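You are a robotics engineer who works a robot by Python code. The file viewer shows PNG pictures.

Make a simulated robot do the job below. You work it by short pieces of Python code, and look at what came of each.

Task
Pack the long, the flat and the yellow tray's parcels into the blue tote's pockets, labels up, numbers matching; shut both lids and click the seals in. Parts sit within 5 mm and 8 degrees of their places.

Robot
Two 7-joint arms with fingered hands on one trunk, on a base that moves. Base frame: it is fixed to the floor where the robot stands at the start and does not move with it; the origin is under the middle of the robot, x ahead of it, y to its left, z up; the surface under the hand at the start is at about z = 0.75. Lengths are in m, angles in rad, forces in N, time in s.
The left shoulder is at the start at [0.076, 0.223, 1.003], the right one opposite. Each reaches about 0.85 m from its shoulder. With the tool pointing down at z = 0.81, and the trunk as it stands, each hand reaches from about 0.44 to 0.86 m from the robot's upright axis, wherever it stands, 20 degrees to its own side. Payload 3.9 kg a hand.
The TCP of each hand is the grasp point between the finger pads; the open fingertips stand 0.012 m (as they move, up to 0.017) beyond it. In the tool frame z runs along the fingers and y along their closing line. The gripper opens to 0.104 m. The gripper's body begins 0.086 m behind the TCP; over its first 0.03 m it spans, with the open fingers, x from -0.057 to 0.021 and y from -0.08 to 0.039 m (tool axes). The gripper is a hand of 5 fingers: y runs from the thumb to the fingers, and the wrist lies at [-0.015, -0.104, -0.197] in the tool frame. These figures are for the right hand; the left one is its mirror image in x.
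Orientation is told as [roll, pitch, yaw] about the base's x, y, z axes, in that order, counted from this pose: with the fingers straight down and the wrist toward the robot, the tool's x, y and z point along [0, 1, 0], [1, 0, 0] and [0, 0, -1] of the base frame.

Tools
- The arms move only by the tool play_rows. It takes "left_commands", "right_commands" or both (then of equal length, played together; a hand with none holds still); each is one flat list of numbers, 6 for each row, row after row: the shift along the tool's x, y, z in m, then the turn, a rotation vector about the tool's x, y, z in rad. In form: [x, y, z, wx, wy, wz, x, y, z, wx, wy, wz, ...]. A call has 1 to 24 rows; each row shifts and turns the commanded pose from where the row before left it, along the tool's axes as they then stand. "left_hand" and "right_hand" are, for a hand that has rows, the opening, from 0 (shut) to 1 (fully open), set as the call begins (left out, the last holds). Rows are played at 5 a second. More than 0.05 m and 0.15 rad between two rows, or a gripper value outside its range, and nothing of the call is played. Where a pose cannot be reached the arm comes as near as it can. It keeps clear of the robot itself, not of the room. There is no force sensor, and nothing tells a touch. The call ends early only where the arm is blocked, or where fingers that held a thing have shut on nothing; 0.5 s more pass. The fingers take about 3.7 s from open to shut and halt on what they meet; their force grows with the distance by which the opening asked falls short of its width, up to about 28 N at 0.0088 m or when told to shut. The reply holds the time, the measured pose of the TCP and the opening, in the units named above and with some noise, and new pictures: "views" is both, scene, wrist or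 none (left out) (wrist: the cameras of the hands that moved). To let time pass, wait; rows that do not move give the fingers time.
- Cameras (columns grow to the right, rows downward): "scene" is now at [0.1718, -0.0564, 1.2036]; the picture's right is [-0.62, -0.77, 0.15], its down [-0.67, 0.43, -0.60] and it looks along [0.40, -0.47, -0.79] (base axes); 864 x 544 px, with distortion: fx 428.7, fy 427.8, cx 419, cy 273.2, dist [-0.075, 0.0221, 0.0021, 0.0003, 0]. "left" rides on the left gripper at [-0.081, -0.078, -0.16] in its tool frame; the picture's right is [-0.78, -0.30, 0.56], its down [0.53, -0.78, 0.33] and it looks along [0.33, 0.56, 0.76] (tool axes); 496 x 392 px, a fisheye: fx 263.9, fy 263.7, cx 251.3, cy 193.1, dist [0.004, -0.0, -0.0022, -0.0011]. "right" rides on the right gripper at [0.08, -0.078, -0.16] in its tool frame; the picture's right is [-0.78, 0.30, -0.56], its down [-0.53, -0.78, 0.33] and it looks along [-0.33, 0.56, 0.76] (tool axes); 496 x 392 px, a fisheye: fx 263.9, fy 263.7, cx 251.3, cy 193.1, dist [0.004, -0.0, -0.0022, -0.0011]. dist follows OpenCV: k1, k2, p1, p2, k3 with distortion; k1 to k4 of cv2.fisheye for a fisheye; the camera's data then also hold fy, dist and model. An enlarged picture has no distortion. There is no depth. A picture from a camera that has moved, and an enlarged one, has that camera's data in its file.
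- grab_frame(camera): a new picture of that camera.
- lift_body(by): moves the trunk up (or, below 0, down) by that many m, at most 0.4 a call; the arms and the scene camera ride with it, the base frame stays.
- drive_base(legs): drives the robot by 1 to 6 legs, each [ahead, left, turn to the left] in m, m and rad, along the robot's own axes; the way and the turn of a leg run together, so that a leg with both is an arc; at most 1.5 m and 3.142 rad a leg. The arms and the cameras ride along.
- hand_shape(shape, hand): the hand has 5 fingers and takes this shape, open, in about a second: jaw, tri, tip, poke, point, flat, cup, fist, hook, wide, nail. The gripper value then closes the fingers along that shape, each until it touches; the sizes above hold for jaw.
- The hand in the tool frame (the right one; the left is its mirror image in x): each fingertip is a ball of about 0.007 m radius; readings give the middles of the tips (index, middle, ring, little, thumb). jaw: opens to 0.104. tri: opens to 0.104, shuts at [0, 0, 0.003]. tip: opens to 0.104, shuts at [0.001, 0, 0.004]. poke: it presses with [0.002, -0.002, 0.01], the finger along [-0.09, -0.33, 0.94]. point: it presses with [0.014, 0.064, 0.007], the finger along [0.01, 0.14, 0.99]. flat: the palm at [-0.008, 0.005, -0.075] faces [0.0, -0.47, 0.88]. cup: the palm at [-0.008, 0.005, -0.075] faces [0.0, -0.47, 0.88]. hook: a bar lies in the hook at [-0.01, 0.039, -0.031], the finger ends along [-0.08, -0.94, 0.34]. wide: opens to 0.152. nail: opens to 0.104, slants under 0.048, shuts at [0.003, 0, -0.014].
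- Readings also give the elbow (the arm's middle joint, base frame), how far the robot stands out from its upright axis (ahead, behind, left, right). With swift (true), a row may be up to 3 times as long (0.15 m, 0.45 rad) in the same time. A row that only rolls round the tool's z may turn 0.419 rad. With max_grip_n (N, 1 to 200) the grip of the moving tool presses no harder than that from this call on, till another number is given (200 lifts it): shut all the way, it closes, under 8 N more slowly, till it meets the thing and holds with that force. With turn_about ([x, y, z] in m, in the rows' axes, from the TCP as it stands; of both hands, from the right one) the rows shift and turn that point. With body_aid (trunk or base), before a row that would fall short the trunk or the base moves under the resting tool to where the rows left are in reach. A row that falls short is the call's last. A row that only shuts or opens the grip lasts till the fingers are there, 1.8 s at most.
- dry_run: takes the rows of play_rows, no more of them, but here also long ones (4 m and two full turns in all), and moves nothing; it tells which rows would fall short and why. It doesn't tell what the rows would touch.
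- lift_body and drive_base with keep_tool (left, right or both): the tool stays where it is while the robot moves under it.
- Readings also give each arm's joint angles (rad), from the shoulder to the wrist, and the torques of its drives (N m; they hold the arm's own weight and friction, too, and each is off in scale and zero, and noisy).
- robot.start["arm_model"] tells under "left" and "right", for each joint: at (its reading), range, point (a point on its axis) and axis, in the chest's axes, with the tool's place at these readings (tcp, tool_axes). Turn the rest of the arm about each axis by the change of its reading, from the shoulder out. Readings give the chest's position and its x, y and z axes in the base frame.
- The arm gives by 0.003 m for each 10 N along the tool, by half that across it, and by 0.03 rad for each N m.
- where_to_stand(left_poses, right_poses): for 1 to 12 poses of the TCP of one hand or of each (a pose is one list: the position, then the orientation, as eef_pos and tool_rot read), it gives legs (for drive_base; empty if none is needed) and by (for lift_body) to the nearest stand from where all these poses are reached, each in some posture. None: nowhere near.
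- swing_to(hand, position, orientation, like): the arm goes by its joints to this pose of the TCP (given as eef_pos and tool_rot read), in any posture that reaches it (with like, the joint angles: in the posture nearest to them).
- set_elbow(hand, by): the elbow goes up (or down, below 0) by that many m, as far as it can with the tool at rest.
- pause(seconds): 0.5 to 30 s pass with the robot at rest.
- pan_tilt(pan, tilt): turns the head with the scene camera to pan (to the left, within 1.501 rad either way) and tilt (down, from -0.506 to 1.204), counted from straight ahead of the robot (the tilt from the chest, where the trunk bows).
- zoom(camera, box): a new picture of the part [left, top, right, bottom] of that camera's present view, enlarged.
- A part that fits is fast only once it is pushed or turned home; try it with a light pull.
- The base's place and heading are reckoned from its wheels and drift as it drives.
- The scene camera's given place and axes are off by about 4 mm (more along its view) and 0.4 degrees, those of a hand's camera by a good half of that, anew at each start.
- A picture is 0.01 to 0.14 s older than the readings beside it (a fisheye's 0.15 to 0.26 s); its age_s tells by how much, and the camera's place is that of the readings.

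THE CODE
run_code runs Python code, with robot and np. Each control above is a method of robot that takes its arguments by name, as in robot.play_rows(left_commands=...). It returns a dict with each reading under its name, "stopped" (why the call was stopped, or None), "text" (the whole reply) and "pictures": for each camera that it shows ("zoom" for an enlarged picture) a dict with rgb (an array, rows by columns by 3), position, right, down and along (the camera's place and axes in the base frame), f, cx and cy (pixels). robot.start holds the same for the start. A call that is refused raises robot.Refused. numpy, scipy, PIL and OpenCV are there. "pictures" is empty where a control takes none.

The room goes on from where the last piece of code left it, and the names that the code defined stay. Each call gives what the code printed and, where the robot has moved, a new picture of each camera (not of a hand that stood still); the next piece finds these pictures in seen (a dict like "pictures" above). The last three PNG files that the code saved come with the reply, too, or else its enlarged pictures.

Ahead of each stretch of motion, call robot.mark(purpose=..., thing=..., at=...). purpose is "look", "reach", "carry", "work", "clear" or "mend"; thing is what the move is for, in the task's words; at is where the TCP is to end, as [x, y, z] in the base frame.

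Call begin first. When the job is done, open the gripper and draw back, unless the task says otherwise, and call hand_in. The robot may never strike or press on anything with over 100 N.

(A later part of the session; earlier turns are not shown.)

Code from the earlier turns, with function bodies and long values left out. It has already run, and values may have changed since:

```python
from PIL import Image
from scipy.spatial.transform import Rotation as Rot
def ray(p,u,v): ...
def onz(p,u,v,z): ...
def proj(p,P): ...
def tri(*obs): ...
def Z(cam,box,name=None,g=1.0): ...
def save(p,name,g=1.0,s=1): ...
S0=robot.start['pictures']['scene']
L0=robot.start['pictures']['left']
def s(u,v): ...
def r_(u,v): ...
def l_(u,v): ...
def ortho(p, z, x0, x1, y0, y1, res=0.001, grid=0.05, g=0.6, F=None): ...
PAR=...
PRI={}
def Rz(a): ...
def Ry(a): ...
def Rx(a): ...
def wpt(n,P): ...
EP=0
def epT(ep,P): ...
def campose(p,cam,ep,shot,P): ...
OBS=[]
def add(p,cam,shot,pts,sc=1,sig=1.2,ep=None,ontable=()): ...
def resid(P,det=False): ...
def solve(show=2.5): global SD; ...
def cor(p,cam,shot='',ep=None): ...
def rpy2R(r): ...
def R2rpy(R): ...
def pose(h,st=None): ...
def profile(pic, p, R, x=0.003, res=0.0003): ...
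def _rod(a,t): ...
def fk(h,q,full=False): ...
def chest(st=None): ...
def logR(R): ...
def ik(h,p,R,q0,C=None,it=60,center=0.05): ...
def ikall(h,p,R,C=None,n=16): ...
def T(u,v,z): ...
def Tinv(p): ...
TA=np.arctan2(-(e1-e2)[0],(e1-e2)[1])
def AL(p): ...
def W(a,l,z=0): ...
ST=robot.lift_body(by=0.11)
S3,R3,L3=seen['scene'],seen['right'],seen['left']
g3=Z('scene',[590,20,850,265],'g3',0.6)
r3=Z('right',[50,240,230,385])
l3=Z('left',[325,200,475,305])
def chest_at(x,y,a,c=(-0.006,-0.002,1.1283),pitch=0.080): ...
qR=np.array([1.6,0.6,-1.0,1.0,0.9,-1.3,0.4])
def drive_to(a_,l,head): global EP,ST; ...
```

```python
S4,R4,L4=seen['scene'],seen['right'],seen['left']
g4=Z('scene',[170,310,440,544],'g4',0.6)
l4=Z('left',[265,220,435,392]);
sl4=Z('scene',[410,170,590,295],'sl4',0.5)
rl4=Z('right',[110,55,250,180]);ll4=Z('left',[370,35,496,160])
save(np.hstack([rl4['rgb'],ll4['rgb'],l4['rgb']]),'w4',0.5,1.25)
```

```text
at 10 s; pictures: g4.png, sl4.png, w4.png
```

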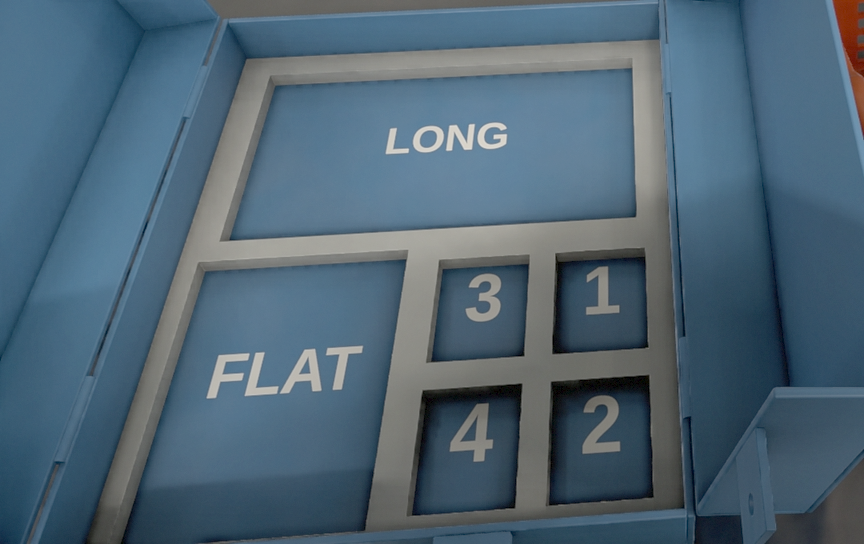

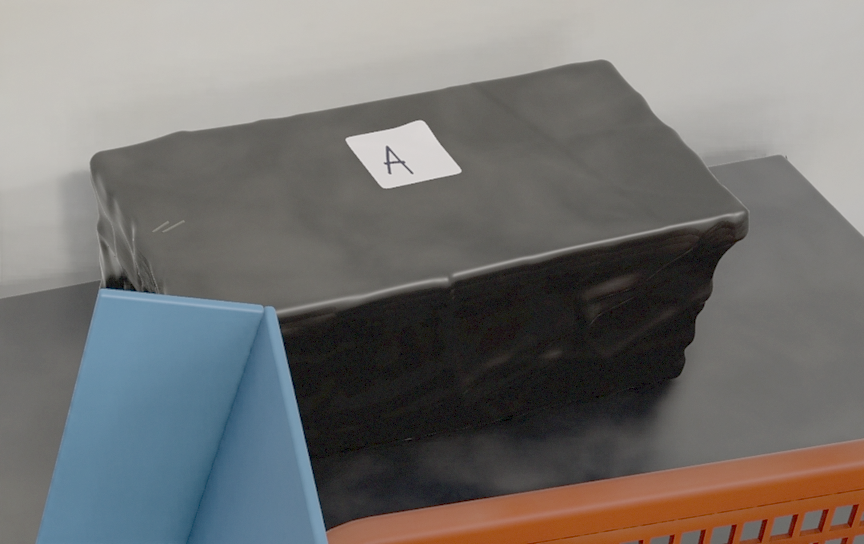

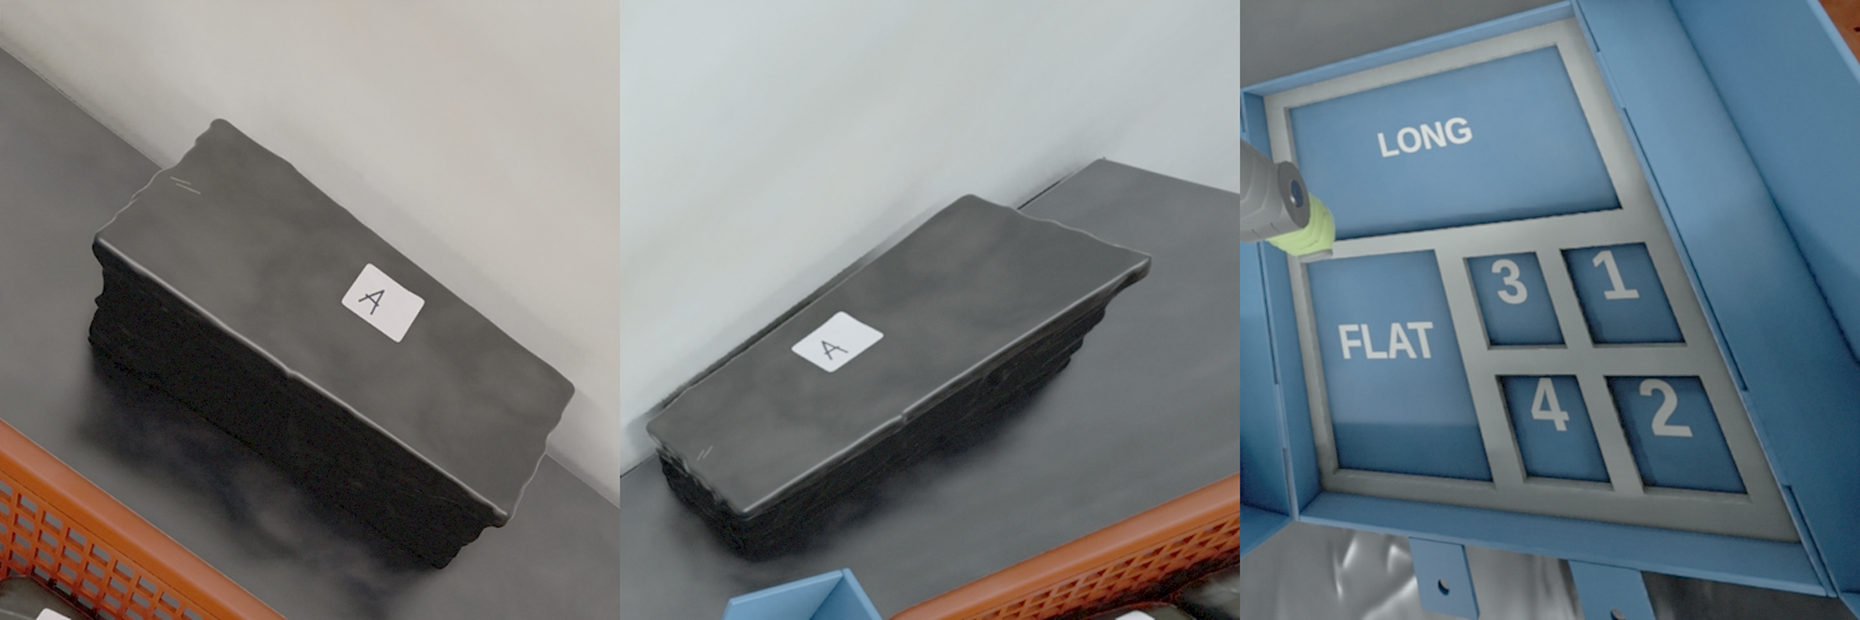

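```python
def off(d_,dx,dy=0): return {k:(u-dx,v-dy) for k,(u,v) in d_.items()}
add(g4,'scene',4,dict(longBL=(270,76),longBR=(632,58),longFR=(636,217),longFL=(220,241),innerBL=(246,58),innerBR=(660,40),flatBL=(197,262),flatBR=(408,250),p3BL=(439,259),p3BR=(529,254),p3FR=(524,356),p3FL=(426,362),p1BL=(555,253),p1BR=(645,247),p1FR=(648,347),p1FL=(552,354),p4BL=(422,390),p4BR=(522,383),p4FR=(516,508),p4FL=(406,516),p2BL=(551,381),p2BR=(649,375),p2FR=(654,498),p2FL=(547,506)))
add(l4,'left',4,off(dict(longBL=(1282,108),longBR=(1557,44),longFR=(1623,208),flatBR=(1436,249),flatFR=(1498,488),flatFL=(1322,474),p3BL=(1462,256),p3BR=(1537,250),p3FR=(1566,346),p3FL=(1486,349),p1BL=(1559,248),p1BR=(1645,241),p1FR=(1686,343),p1FL=(1592,346),p4BL=(1493,375),p4BR=(1575,375),p4FR=(1612,489),p4FL=(1520,483),p2BL=(1602,375),p2BR=(1698,375),p2FR=(1749,500),p2FL=(1642,492),holeL=(1443,586)),1240),1.25,0.8)
ot=('tcorner2',)
add(sl4,'scene',4,dict(La=(345,138),Lb=(423,119),Lc=(463,172),Ld=(383,190),tcorner2=(783,155)),ontable=ot)
add(rl4,'right',4,dict(La=(369,262),Lb=(426,302),Lc=(399,343),Ld=(341,301)),1.25,0.8)
add(ll4,'left',4,off(dict(La=(791,347),Lb=(841,310),Lc=(885,333),Ld=(832,373),tcorner2=(1102,158)),620),1.25,0.8,ontable=ot)
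solve()
def pp(s_): print({k:round(float(PAR[k]),4) for k in s_.split()})
pp('tx ty tyaw zf zr zt ztab e1_x e1_y e1_a La_z Lb_z Lc_z Ld_z')
zL=np.mean([PAR[k+'_z'] for k in('La','Lb','Lc','Ld')])-0.001
FW=lambda P:P@Rz(TA).T
Image.fromarray(np.vstack([ortho(cor(p_,c_,4),zL,0.72,0.88,-0.96,-0.64,0.0004,0.02,0.5,FW) for p_,c_ in((sl4,'scene'),(rl4,'right'),(ll4,'left'))])).save('o.png')
print('table back',AL(wpt('tcorner2',PAR)),AL(wpt('tcorner',PAR)),'wall foot',AL(onz(cor(S3,'scene',3,0),250,133,0)))
print('basket',AL(tri((cor(S4,'scene',4),672,263),(cor(R4,'right',4),229,240))[0]))
print('lid R back',AL(tri((cor(sl4,'scene',4),274,308),(cor(ll4,'left',4),(848-620)/1.25,569/1.25))[0]),AL(tri((cor(sl4,'scene',4),100,290),(cor(ll4,'left',4),(728-620)/1.25,600/1.25))[0]))
```

```text
rms mm 0.86 [('right3', 'flatBL', np.float64(3.0)), ('left4', 'flatFL', np.float64(8.2))]
scene [ 3.9001  2.435   5.2006  2.9923 -2.6539  7.9553]
left [-1.7005  1.2351 -2.404  -1.8534  2.0022  0.433 ]
right [ 0.6058  0.5276 -4.5522  0.4865  1.7183  0.3285]
{'tx': 0.3668, 'ty': -0.5345, 'tyaw': -0.5722, 'zf': 0.7695, 'zr': 0.8113, 'zt': 0.8117, 'ztab': 0.7509, 'e1_x': 0.002, 'e1_y': 0.0085, 'e1_a': -0.0018, 'La_z': 0.8525, 'Lb_z': 0.8533, 'Lc_z': 0.8517, 'Ld_z': 0.8518}
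table back [ 0.8883 -1.0781  0.7509] [0.8948 0.287  0.7509] wall foot [0.92   0.7211 0.    ]
basket [ 0.5799 -1.0241  0.8561]
lid R back [ 0.6254 -0.6536  0.9542] [ 0.6393 -0.5986  0.9635]
at 10 s; pictures: o.png
```

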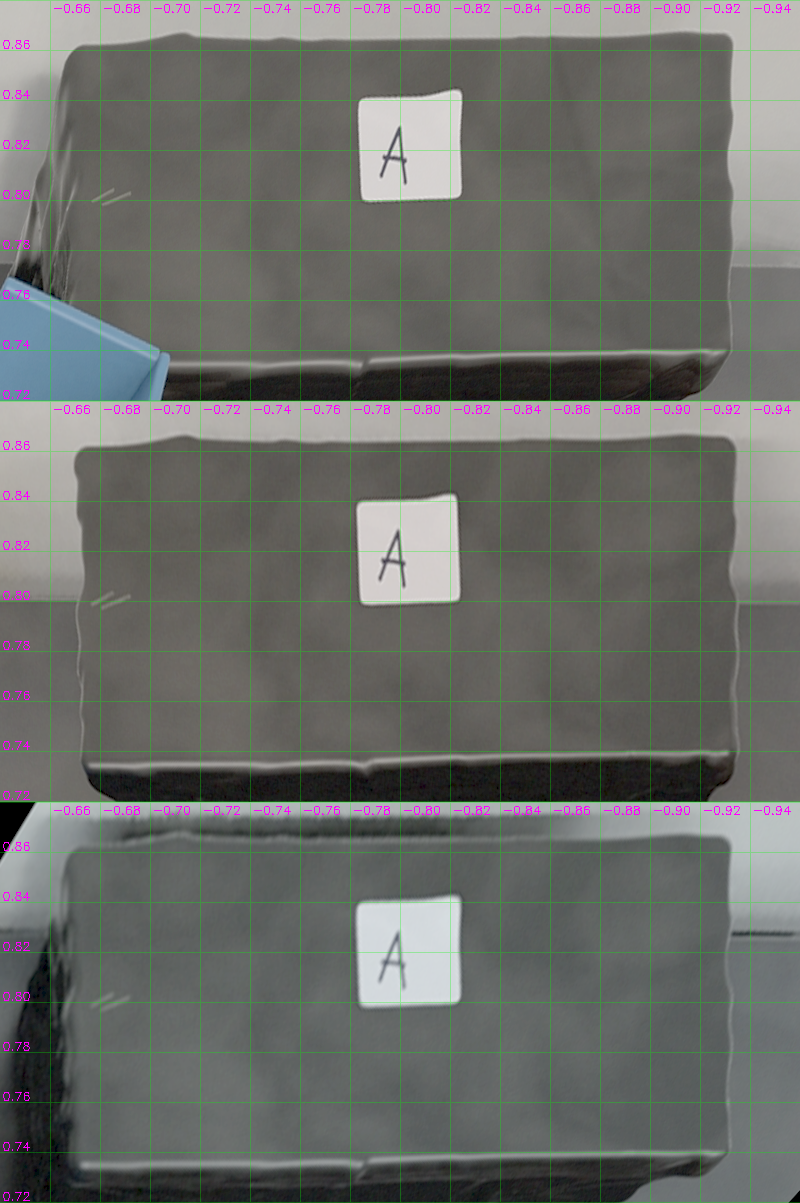

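```python
for o in OBS:
    if o[3]=='left4': o[4][:]=[x for x in o[4] if x[0]!='flatFL']
solve()
pp('uL0 uL1 vL0 vL1 uF0 uF1 vF0 vF1 ua0 ua1 ub0 ub1 vc0 vc1 vd0 vd1 ui vi vhL vhR uh')
c_=cor(rl4,'right',4)
print([AL(onz(c_,u/1.25,v/1.25,0.751)) for u,v in[(90,345),(443,568),(260,453)]])
c_=cor(sl4,'scene',4)
print([AL(onz(c_,u,v,0.751)) for u,v in[(682,377),(410,438)]])
c_=cor(ll4,'left',4)
print([AL(onz(c_,(u-620)/1.25,v/1.25,0.751)) for u,v in[(662,487),(745,558),(1066,368)]])
print('wall mark',AL(tri((cor(L0,'left',0,0),848/3,107/3),(cor(S0,'scene',0,0),246/2,32/2))[0]),tri((cor(L0,'left',0,0),848/3,107/3),(cor(S0,'scene',0,0),246/2,32/2))[1])
print('wall mark',AL(tri((cor(L0,'left',0,0),919/3,60/3),(cor(S0,'scene',0,0),331/2,14/2))[0]))
FT=lambda P:P@Rz(PAR['tyaw']).T+[PAR['tx'],PAR['ty'],0]
Image.fromarray(np.hstack([ortho(cor(p_,c_,4),PAR['zf'],-0.18,0.18,-0.18,0.18,0.00045,0.02,0.6,FT) for p_,c_ in((g4,'scene'),(l4,'left'))])).save('o.png')
save(rl4,'rl4',0.35,2)
```

```text
rms mm 0.68 [('right3', 'flatBL', np.float64(2.8))]
scene [ 3.8977  2.457   5.1251  2.94   -2.8198  7.8968]
left [-1.6199  0.9323 -2.7286 -2.4672  1.3651  0.9334]
right [ 0.4118  0.5317 -4.5881  0.5688  1.696   0.3628]
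{'uL0': 0.0163, 'uL1': 0.1428, 'vL0': -0.1307, 'vL1': 0.1305, 'uF0': -0.148, 'uF1': 0.0027, 'vF0': 0.012, 'vF1': 0.139, 'ua0': -0.1432, 'ua1': -0.0818, 'ub0': -0.0664, 'ub1': -0.005, 'vc0': -0.1358, 'vc1': -0.0801, 'vd0': -0.0639, 'vd1': -0.0081, 'ui': 0.1601, 'vi': 0.1513, 'vhL': 0.0499, 'vhR': -0.0498, 'uh': -0.1855}
[array([ 0.7407, -0.6785,  0.751 ]), array([ 0.7463, -0.9299,  0.751 ]), array([ 0.7428, -0.791 ,  0.751 ])]
[array([ 0.7428, -0.9287,  0.751 ]), array([ 0.7416, -0.7861,  0.751 ])]
[array([ 0.8543, -0.667 ,  0.751 ]), array([ 0.7389, -0.6753,  0.751 ]), array([ 0.7432, -0.9275,  0.751 ])]
wall mark [0.9241 0.142  0.9052] [0.0003, 0.0003]
wall mark [0.9212 0.0822 0.9171]
at 10 s; pictures: o.png, rl4.png
```

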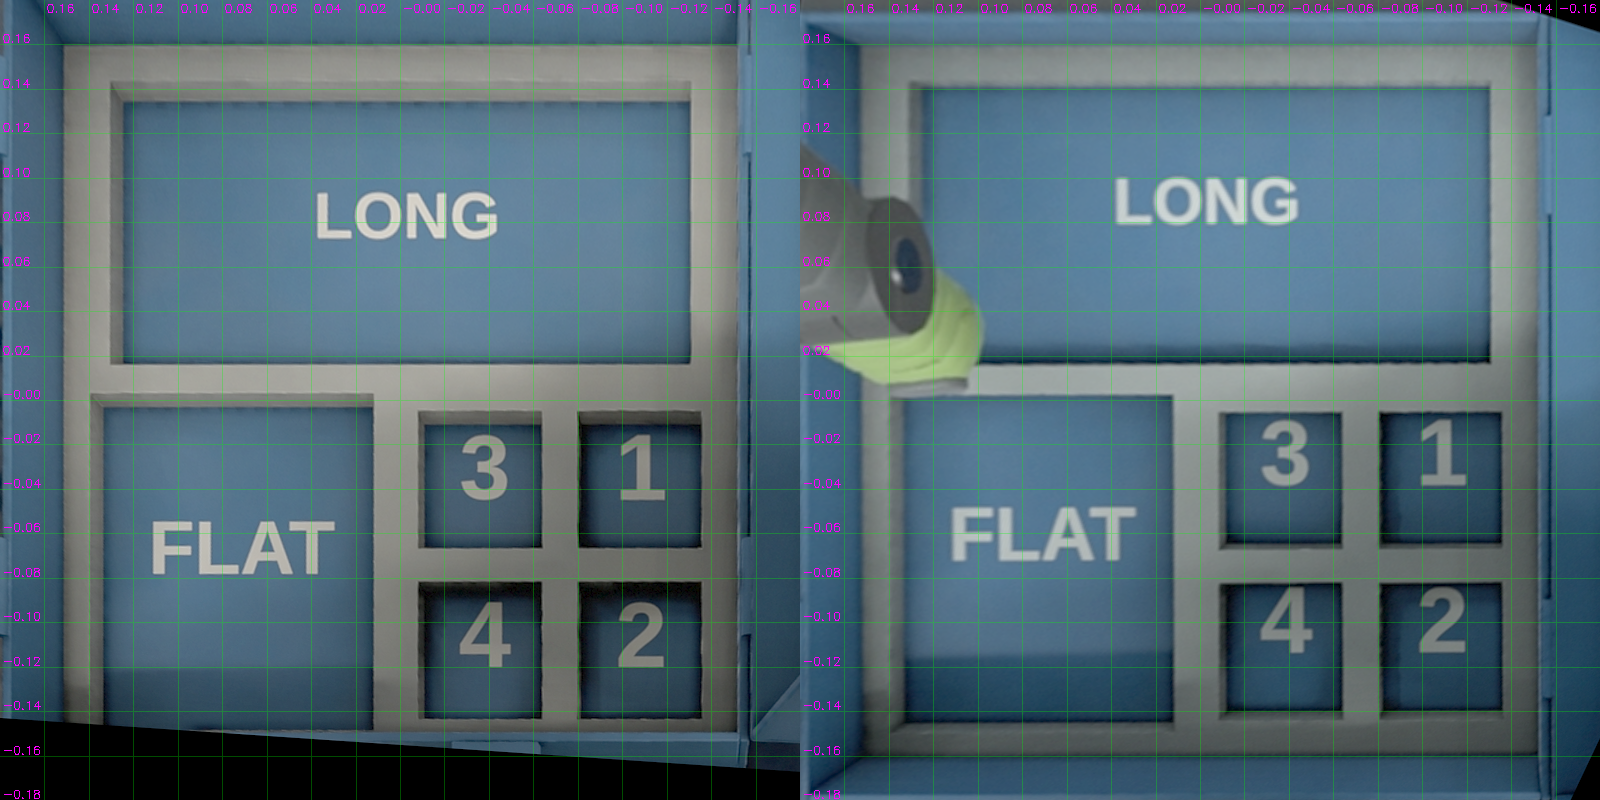

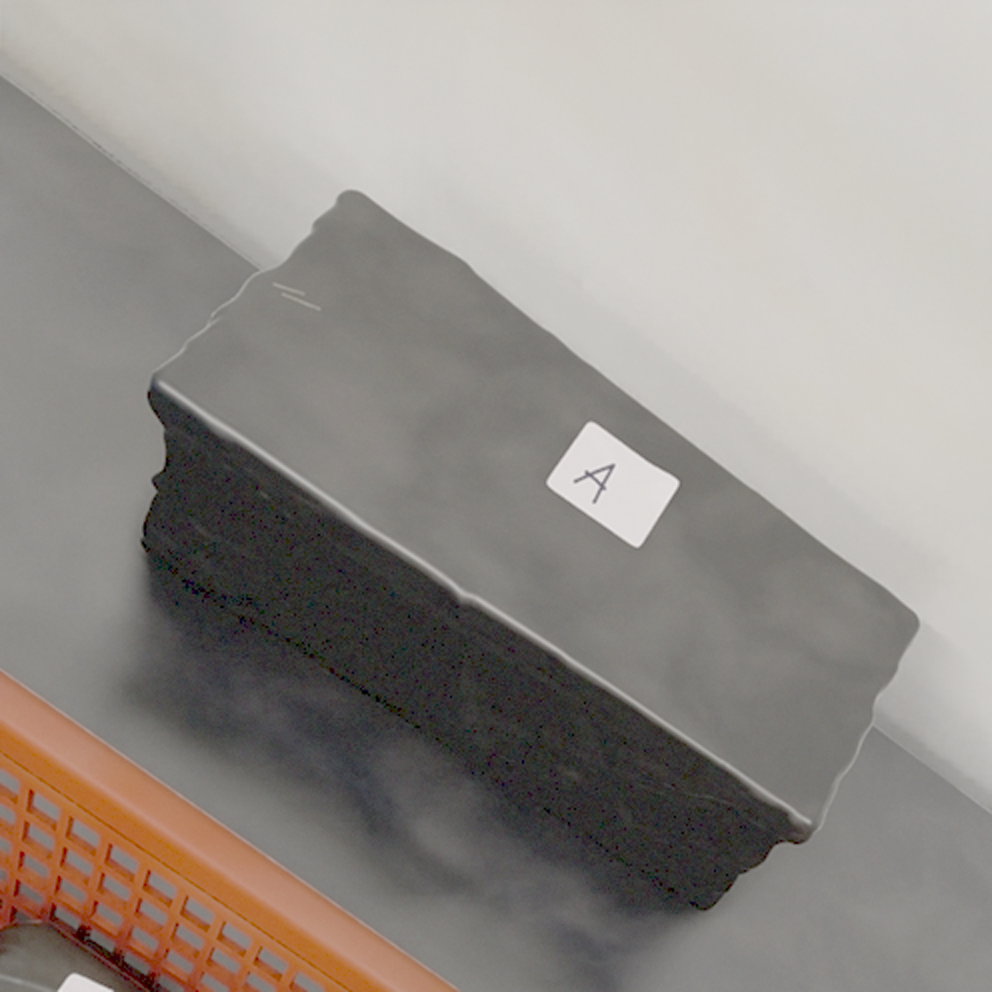

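```python
from scipy.spatial.transform import Slerp
from scipy.ndimage import uniform_filter1d
def toO(p,R):
    Re,te=epT(EP,PAR);return Re.T@(np.array(p,float)-te),Re.T@R
def wpose(h,st=None):
    p,R=pose(h,st);Re,te=epT(EP,PAR);return Re@p+te,Re@R
def wchest(st=None):
    c,Rc=chest(st);Re,te=epT(EP,PAR);return Re@c+te,Re@Rc
def DN(yaw,pitch=0,roll=0): return rpy2R([roll,pitch,yaw])
def dense(wps,vmax,wmax,blend):
    # wps: (p,R[,speed factor of the segment that ends here])
    ts=[0]
    for a_,b_ in zip(wps[:-1],wps[1:]):
        k=b_[2] if len(b_)>2 else 1
        ts.append(ts[-1]+max(np.linalg.norm(np.array(b_[0])-a_[0])/vmax,np.linalg.norm(logR(a_[1].T@b_[1]))/wmax,0.02)/k)
    dt=0.02;n=max(1,int(blend/dt));t=np.clip(np.arange(-blend/2-dt,ts[-1]+blend/2+2*dt,dt),0,ts[-1])
    P=np.stack([np.interp(t,ts,[w[0][i] for w in wps]) for i in range(3)],1)
    Q=Slerp(ts,Rot.from_matrix([w[1] for w in wps]))(t).as_quat()
    for i in range(1,len(Q)):
        if Q[i]@Q[i-1]<0: Q[i]*=-1
    return uniform_filter1d(P,n,0,mode='nearest'),uniform_filter1d(Q,n,0,mode='nearest'),len(t)*dt
def plan(vmax=0.047,wmax=0.14,blend=2.0,nmin=1,start=None,**hands):
    D={h:dense([(start or {}).get(h) or wpose(h)]+list(w),vmax,wmax,blend) for h,w in hands.items() if w}
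    N=max(nmin,int(np.ceil(max(d_[2] for d_ in D.values()))));out={}
    for h,(P,Q,_) in D.items():
        idx=np.round(np.linspace(0,len(P)-1,N+1)).astype(int);Ps=P[idx];Rs=Rot.from_quat(Q[idx]).as_matrix()
        out[h]=(np.array([np.r_[Rs[i].T@(Ps[i+1]-Ps[i]),logR(Rs[i].T@Rs[i+1])] for i in range(N)]),Ps,Rs)
    return out
def rep(hs=('left','right')):
    for h in hs:
        p,R=wpose(h);print(h,'AL',AL(p),'tote',Tinv(p),'rpy',R2rpy(R).round(3),'w',ST[h+'_gripper_width'],'q',np.round(ST[h+'_joint angles'],2),'elb',AL(np.array(ST[h+'_elbow'])).round(2))
    print('clock',ST['clock'],'stopped',ST['stopped'])
def dry(**kw):
    pl=plan(**kw);args={}
    for h,(rows,Ps,Rs) in pl.items():
        if len(rows)>24:
            idx=np.round(np.linspace(0,len(Ps)-1,25)).astype(int);Ps=Ps[idx];Rs=Rs[idx]
            rows=np.array([np.r_[Rs[i].T@(Ps[i+1]-Ps[i]),logR(Rs[i].T@Rs[i+1])] for i in range(24)])
        args[h+'_commands']=rows.ravel().tolist()
    print('rows',len(list(pl.values())[0][0]),robot.dry_run(**args)['text'])
def move(lg=None,rg=None,grip=None,quiet=False,**kw):
    global ST
    pl=plan(**kw);N=len(list(pl.values())[0][0]);nc=int(np.ceil(N/24));cuts=np.round(np.linspace(0,N,nc+1)).astype(int)
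    for i,j in zip(cuts[:-1],cuts[1:]):
        args={h+'_commands':v[0][i:j].ravel().tolist() for h,v in pl.items()}
        if lg is not None: args['left_hand']=float(lg)
        if rg is not None: args['right_hand']=float(rg)
        if grip: args['max_grip_n']=grip
        ST=robot.play_rows(**args)
        if ST['stopped']: break
    if not quiet or ST['stopped']: rep(list(pl))
    err=max(np.linalg.norm(wpose(h)[0]-v[1][-1]) for h,v in pl.items())
    if ST['stopped'] or err>0.012: print(ST['text'][-600:]);raise RuntimeError('short %.4f'%err)
def gripper(h,val,n=1,grip=None):
    global ST
    args={h+'_commands':[0.]*6*n,h+'_hand':float(val)}
    if grip: args['max_grip_n']=grip
    ST=robot.play_rows(**args);print(h,'w',ST[h+'_gripper_width'],ST[h+'_fingertips'],'clock',ST['clock'],ST['stopped'])
def simswing(h,p,R,like):
    q1=ik(h,p,R,like,wchest(),center=0.0)[0];q0=np.array(ST[h+'_joint angles']);c,Rc=wchest()
    for t in np.linspace(0,1,8):
        p_,R_,J,ps=fk(h,q0+(q1-q0)*t,True);print(AL(Rc@p_+c).round(2),'z',AL(Rc@R_[:,2]).round(2),'fing',AL(Rc@(p_+R_@[0,.07,0])+c).round(2),'elbow',AL(Rc@ps[3]+c).round(2),'wrist',AL(Rc@ps[5]+c).round(2))
    print(q1)
yL=TA+0.016
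simswing('right',W(0.76,-0.795,0.98),DN(yL),[1.55,0.8,-1.2,1.1,1.2,-1.2,0.25])
print(robot.grab_frame(camera='scene').keys())
dry(left=[(W(0.53,-0.05,1.06),DN(TA-0.2))])
```

```text
[ 0.46 -0.92  1.15] z [-0.  0. -1.] fing [ 0.53 -0.92  1.14] elbow [ 0.08 -0.83  1.39] wrist [ 0.36 -0.93  1.34]
[ 0.52 -0.97  1.18] z [ 0.46  0.08 -0.89] fing [ 0.58 -0.97  1.21] elbow [ 0.05 -0.89  1.32] wrist [ 0.34 -1.    1.3 ]
[ 0.56 -1.04  1.19] z [ 0.73  0.01 -0.68] fing [ 0.61 -1.05  1.24] elbow [ 0.06 -0.94  1.25] wrist [ 0.34 -1.04  1.25]
[ 0.6  -1.1   1.15] z [ 0.8  -0.12 -0.59] fing [ 0.64 -1.13  1.21] elbow [ 0.09 -0.96  1.18] wrist [ 0.38 -1.06  1.19]
[ 0.65 -1.11  1.08] z [ 0.71 -0.18 -0.68] fing [ 0.69 -1.15  1.13] elbow [ 0.15 -0.97  1.13] wrist [ 0.45 -1.04  1.14]
[ 0.71 -1.05  1.01] z [ 0.53 -0.11 -0.84] fing [ 0.75 -1.09  1.05] elbow [ 0.22 -0.96  1.09] wrist [ 0.52 -0.99  1.12]
[ 0.75 -0.94  0.97] z [ 0.27  0.   -0.96] fing [ 0.81 -0.96  0.99] elbow [ 0.3  -0.92  1.09] wrist [ 0.6  -0.91  1.14]
[ 0.76 -0.79  0.98] z [-0.  0. -1.] fing [ 0.83 -0.79  0.98] elbow [ 0.37 -0.87  1.11] wrist [ 0.66 -0.81  1.18]
[ 1.5466  0.8206 -1.1888  1.1327  1.2073 -1.191   0.2666]
dict_keys(['stopped', 'text', 'taken', 'pictures'])
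rows 11 every row is in reach
left fingertips at the last pose, as now bent (base frame): [[0.528, -0.264, 1.057], [0.538, -0.25, 1.056], [0.547, -0.236, 1.06], [0.552, -0.222, 1.079], [0.431, -0.199, 1.059]]
at 10 s; pictures: scene
```

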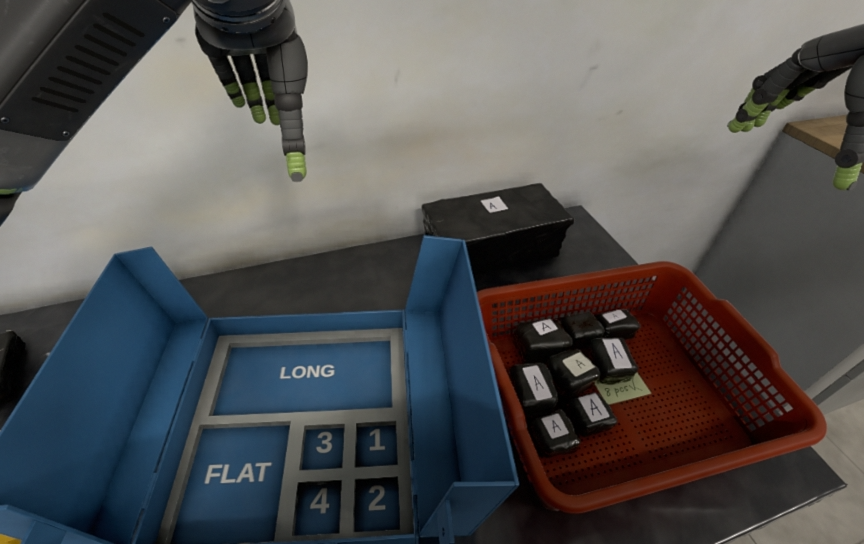

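```python
def mark(purpose,thing,p): robot.mark(purpose=purpose,thing=thing,at=[round(float(x),4) for x in toO(p,np.eye(3))[0]])
def swing(h,p,R,like):
    global ST
    p,R=toO(p,R);ST=robot.swing_to(hand=h,position=p.tolist(),orientation=R2rpy(R).tolist(),like=[float(x) for x in like]);rep([h])
mark('reach','long parcel',W(0.8015,-0.8025,0.825))
ST=robot.hand_shape(shape='wide',hand='right');print(ST['right_fingertips'],ST['right_gripper_width'])
swing('right',W(0.75,-0.80,0.99),DN(yL),[1.55,0.82,-1.19,1.13,1.2,-1.19,0.27])
hz=Z('scene',[400,0,640,200],'hz',0.55)
p,R=wpose('right')
Image.fromarray(profile(cor(hz,'scene'),p,R)).save('o.png')
```

```text
[[0.0063, 0.0821, -0.0135], [-0.0111, 0.0797, -0.0109], [-0.0277, 0.0788, -0.0132], [-0.0444, 0.0723, -0.0323], [-0.0015, -0.0835, -0.0137]] 0.1485
right AL [ 0.7516 -0.8001  0.9893] tote [ 0.319  -0.3534  0.9893] rpy [ 0.002 -0.001 -0.327] w 0.1516 q [ 1.52  0.85 -1.1   1.19  1.18 -1.25  0.27] elb [ 0.36 -0.88  1.1 ]
clock 15.9 stopped None
at 16 s; pictures: scene, right, hz.png, o.png
```

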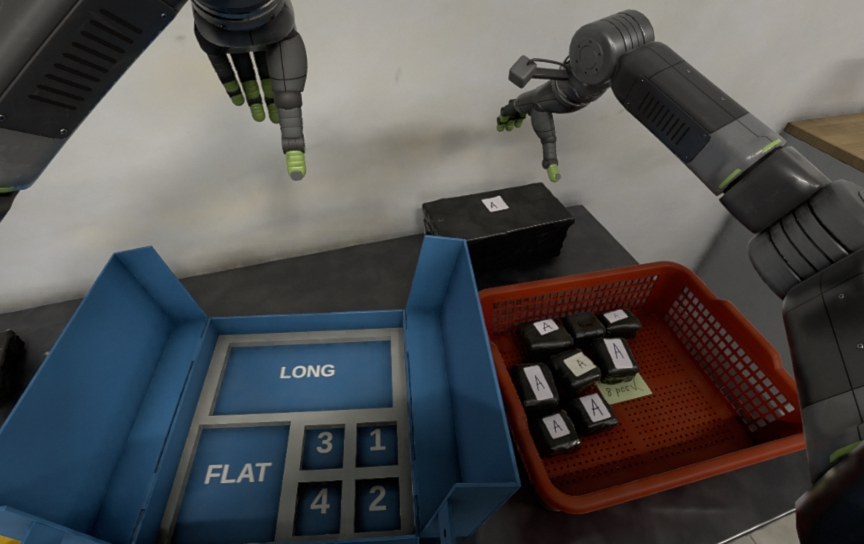

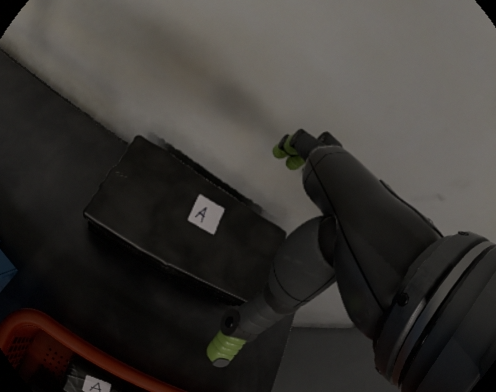

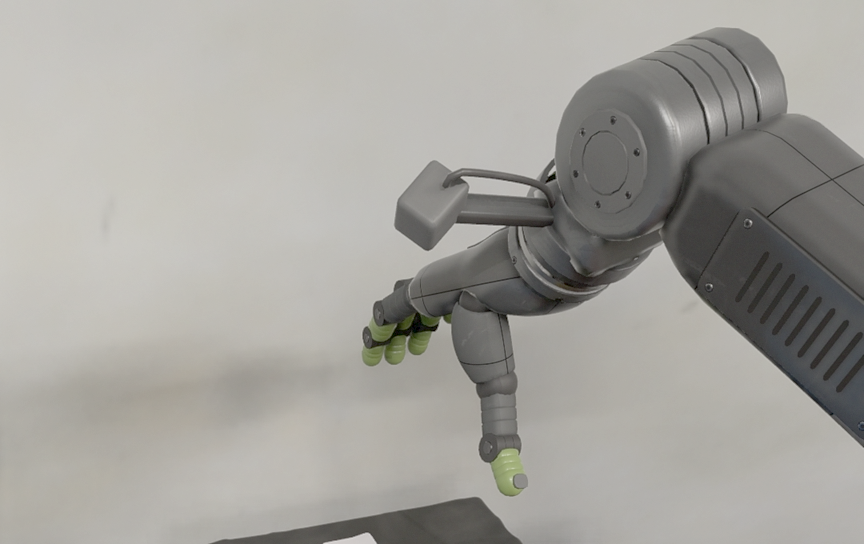

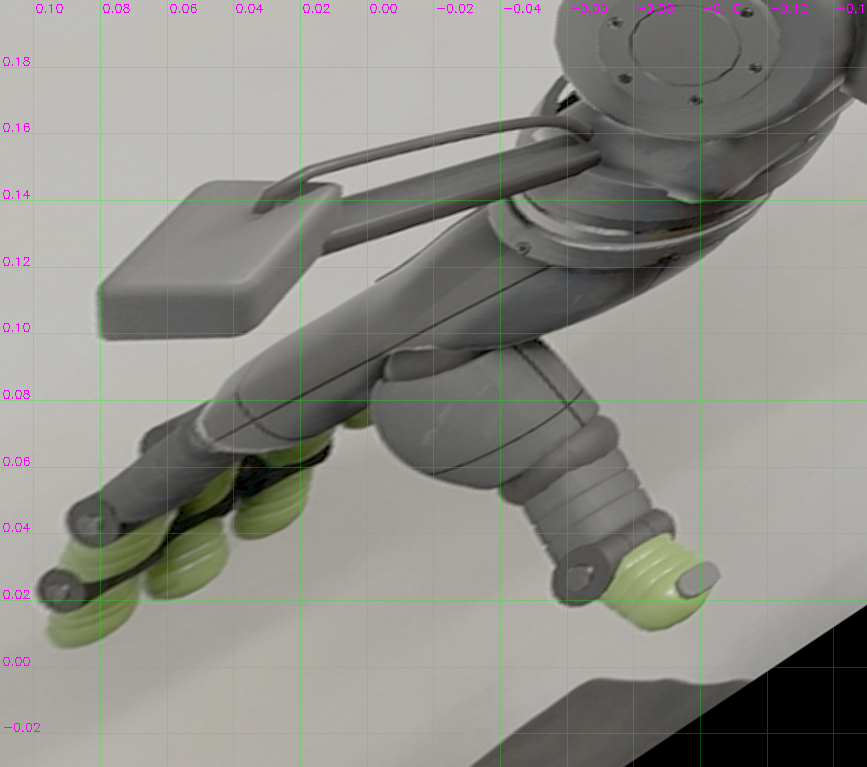

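```python
print(ST['right_fingertips'])
r5=Z('right',[70,120,300,320])
Image.fromarray(ortho(cor(r5,'right'),zL,0.72,0.88,-0.96,-0.64,0.0004,0.02,0.5,FW)).save('o.png')
move(right=[(W(0.8015,-0.797,0.885),DN(yL)),(W(0.8015,-0.797,0.828),DN(yL),0.45)],left=[(W(0.53,-0.05,1.06),DN(TA-0.2))])
hz=Z('scene',[410,110,590,290],'hz',0.55)
```

```text
[[0.0062, 0.0819, -0.014], [-0.0108, 0.0831, -0.013], [-0.0284, 0.0832, -0.0172], [-0.0457, 0.078, -0.0382], [0.0003, -0.0845, -0.0149]]
right AL [ 0.7961 -0.7952  0.837 ] tote [ 0.3612 -0.3384  0.837 ] rpy [ 0.002  0.031 -0.314] w 0.1516 q [ 1.34  0.63 -1.14  0.76  1.19 -0.94  0.07] elb [ 0.4  -0.82  1.05]
left AL [ 0.53   -0.0495  1.0611] tote [-0.0705  0.3254  1.0611] rpy [-0.001  0.001 -0.534] w 0.1036 q [ 1.59  1.44 -1.06  2.01  1.52 -1.39  0.39] elb [0.2  0.12 1.13]
clock 18.5 stopped None
at 18 s; pictures: scene, right, left, o.png, hz.png
```

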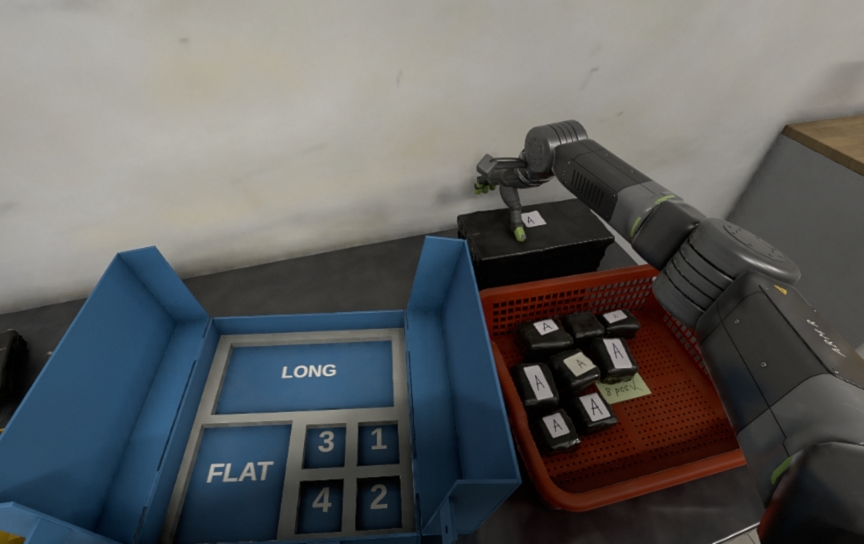

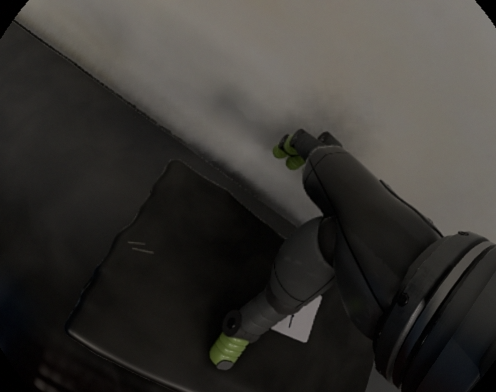

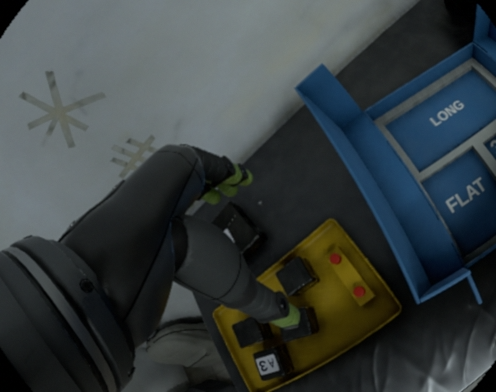

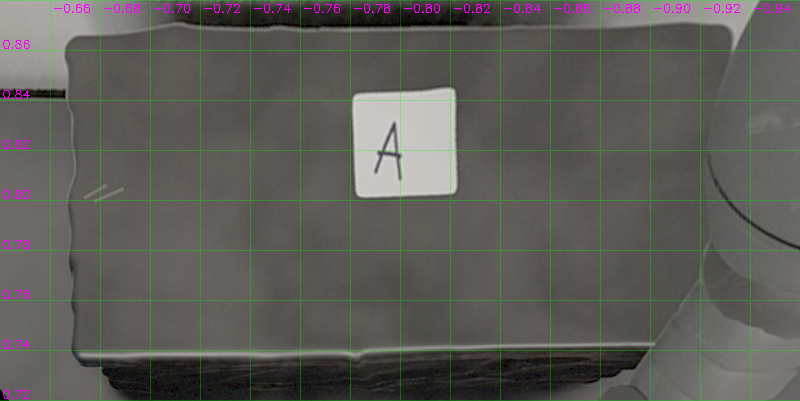

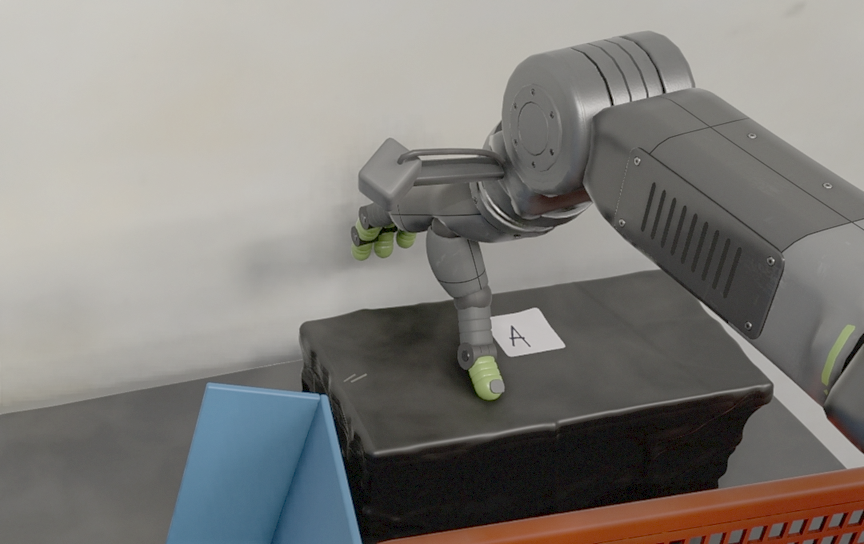

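```python
print(ST['text'])
S6,R6=seen['scene'],seen['right']
def toolcam(h,pic,st):
    p,R=pose(h,st);Rc=np.array([pic['right'],pic['down'],pic['along']]).T;return R.T@(pic['position']-p),R.T@Rc
TC={h:toolcam(h,robot.start['pictures'][h],robot.start) for h in('left','right')}
def campose_tool(h,n=8):
    P=[];Rs=[]
    for i in range(n):
        pic=robot.grab_frame(camera=h)['pictures'][h];Rc=np.array([pic['right'],pic['down'],pic['along']]).T;R=Rc@TC[h][1].T;Rs.append(R);P.append(pic['position']-R@TC[h][0])
    Re,te=epT(EP,PAR);return Re@np.mean(P,0)+te,Re@Rot.from_matrix(Rs).mean().as_matrix(),np.std(P,0)
p,R,sd=campose_tool('right');print(AL(p),R2rpy(R),sd)
Image.fromarray(np.vstack([ortho(cor(p_,c_),zL,0.62,0.92,-1.04,-0.64,0.0005,0.02,0.45,FW) for p_,c_ in((hz,'scene'),(R6,'right'))])).save('o.png')
save(R6,'R6',0.45,2)
```

```text
clock: 18.5
left_eef_pos: [0.4818, -0.2301, 1.0611]
left_tool_rot: [-0.001, 0.001, -0.532]
left_gripper_width: 0.1036
left_shape: jaw
left_fingertips: [[-0.0057, 0.0578, 0.0028], [0.0107, 0.0586, 0.004], [0.0278, 0.06, -0.0004], [0.0436, 0.0568, -0.0189], [0.0, -0.0592, 0.002]]
left_joint angles: [1.592, 1.44, -1.056, 2.009, 1.52, -1.389, 0.386]
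left_joint torques: [8.61, 0.19, 7.77, -0.88, -0.32, 0.67, 0.1]
left_elbow: [0.2238, 0.0457, 1.1347]
right_eef_pos: [0.487, -1.0219, 0.837]
right_tool_rot: [0.002, 0.031, -0.312]
right_gripper_width: 0.1516
right_shape: wide
right_fingertips: [[0.0062, 0.0819, -0.014], [-0.0108, 0.0831, -0.013], [-0.0284, 0.0832, -0.0172], [-0.0457, 0.078, -0.0382], [-0.0019, -0.085, -0.0167]]
right_joint angles: [1.34, 0.627, -1.145, 0.757, 1.192, -0.937, 0.068]
right_joint torques: [11.46, -0.01, 0.8, 0.9, 0.11, 0.91, 0.03]
right_elbow: [0.103, -0.9101, 1.047]
left joints allow a turn about the tool's z of: [2.793, -2.793]
right joints allow a turn about the tool's z of: [1.222, -0.349]
trunk travel left (down, up): [-0.244, 0.147]
robot x, y, heading: [-0.0468, -0.4343, -0.34]
stands out: [0.796, 0.397, 0.615, 0.472]
chest position: [-0.053, -0.4333, 1.1285]
chest axes: [[0.9402, -0.3316, -0.0783], [0.3325, 0.9431, -0.0012], [0.0742, -0.0249, 0.9969]]
head pan, tilt: [-0.298, 0.702]
[ 0.7949 -0.7981  0.8358] [ 0.0013  0.0297 -0.3156] [0. 0. 0.]
at 18 s; pictures: o.png, R6.png
```

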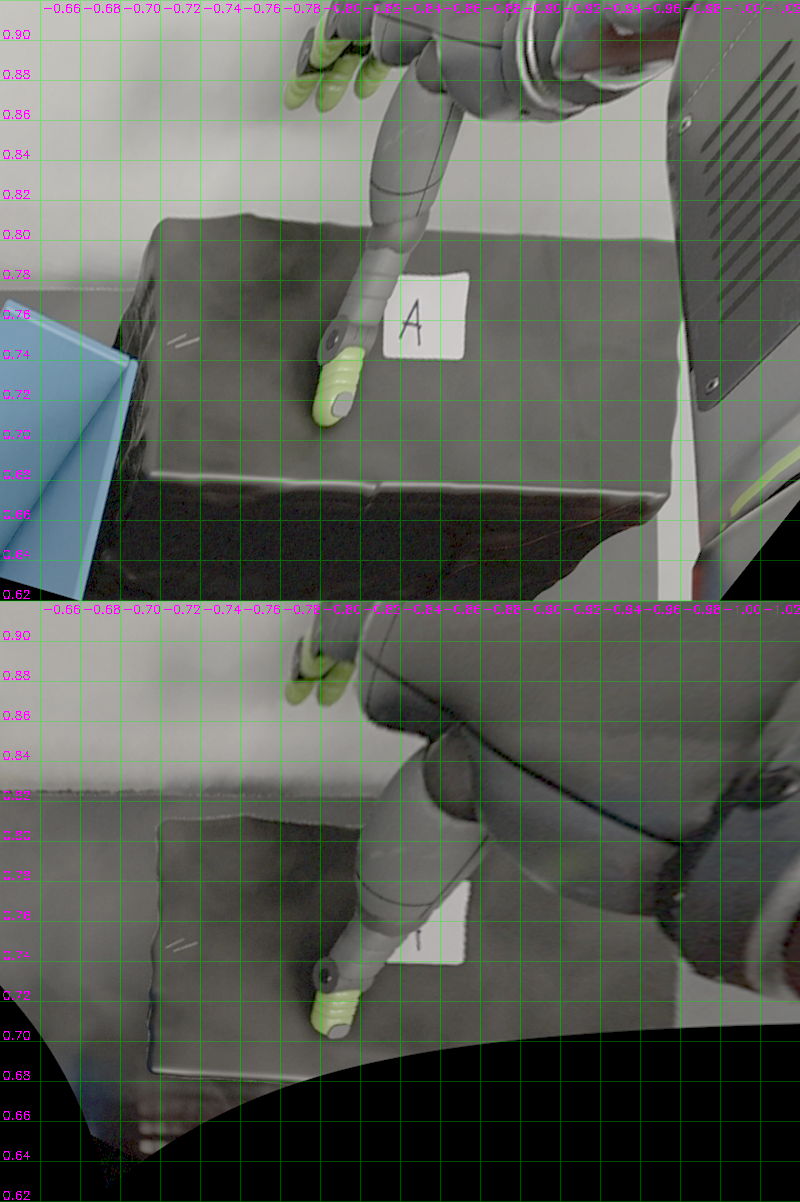

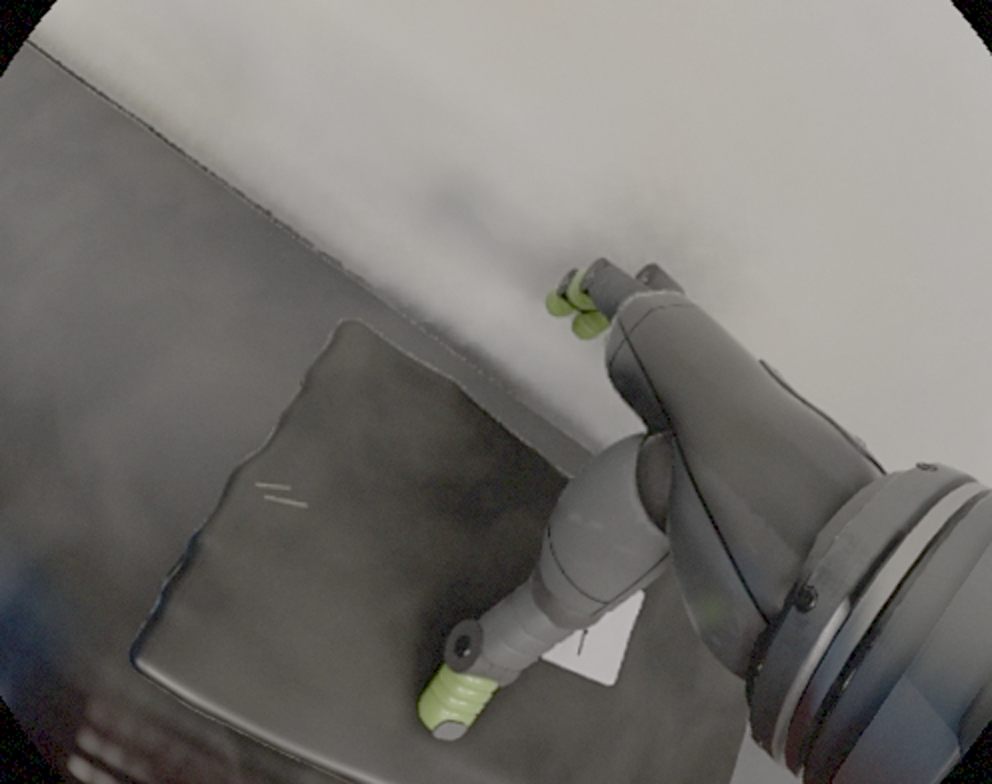

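```python
yL=TA-0.0446;cL=W(0.7424,-0.8498)+Rz(yL)@[0,0.005,0]
mark('mend','long parcel',cL+[0,0,0.828])
p,R=wpose('right')
move(right=[(p+[0,0,0.04],R,0.6),(cL+[0,0,0.875]-W(0.005,0),DN(yL,0.03))],blend=1.4)
hz=Z('scene',[430,130,640,300],'hz',0.55)
R6=robot.grab_frame(camera='right')['pictures']['right']
Image.fromarray(np.vstack([ortho(cor(p_,c_),zL,0.62,0.92,-1.04,-0.64,0.0005,0.02,0.45,FW) for p_,c_ in((hz,'scene'),(R6,'right'))])).save('o.png')
```

```text
right AL [ 0.7411 -0.8471  0.865 ] tote [ 0.3196 -0.4016  0.865 ] rpy [-0.001  0.005 -0.385] w 0.1516 q [ 1.28  0.9  -1.11  1.14  1.14 -0.99  0.26] elb [ 0.34 -0.9   1.05]
clock 20.7 stopped None
at 21 s; pictures: scene, right, hz.png, o.png
```

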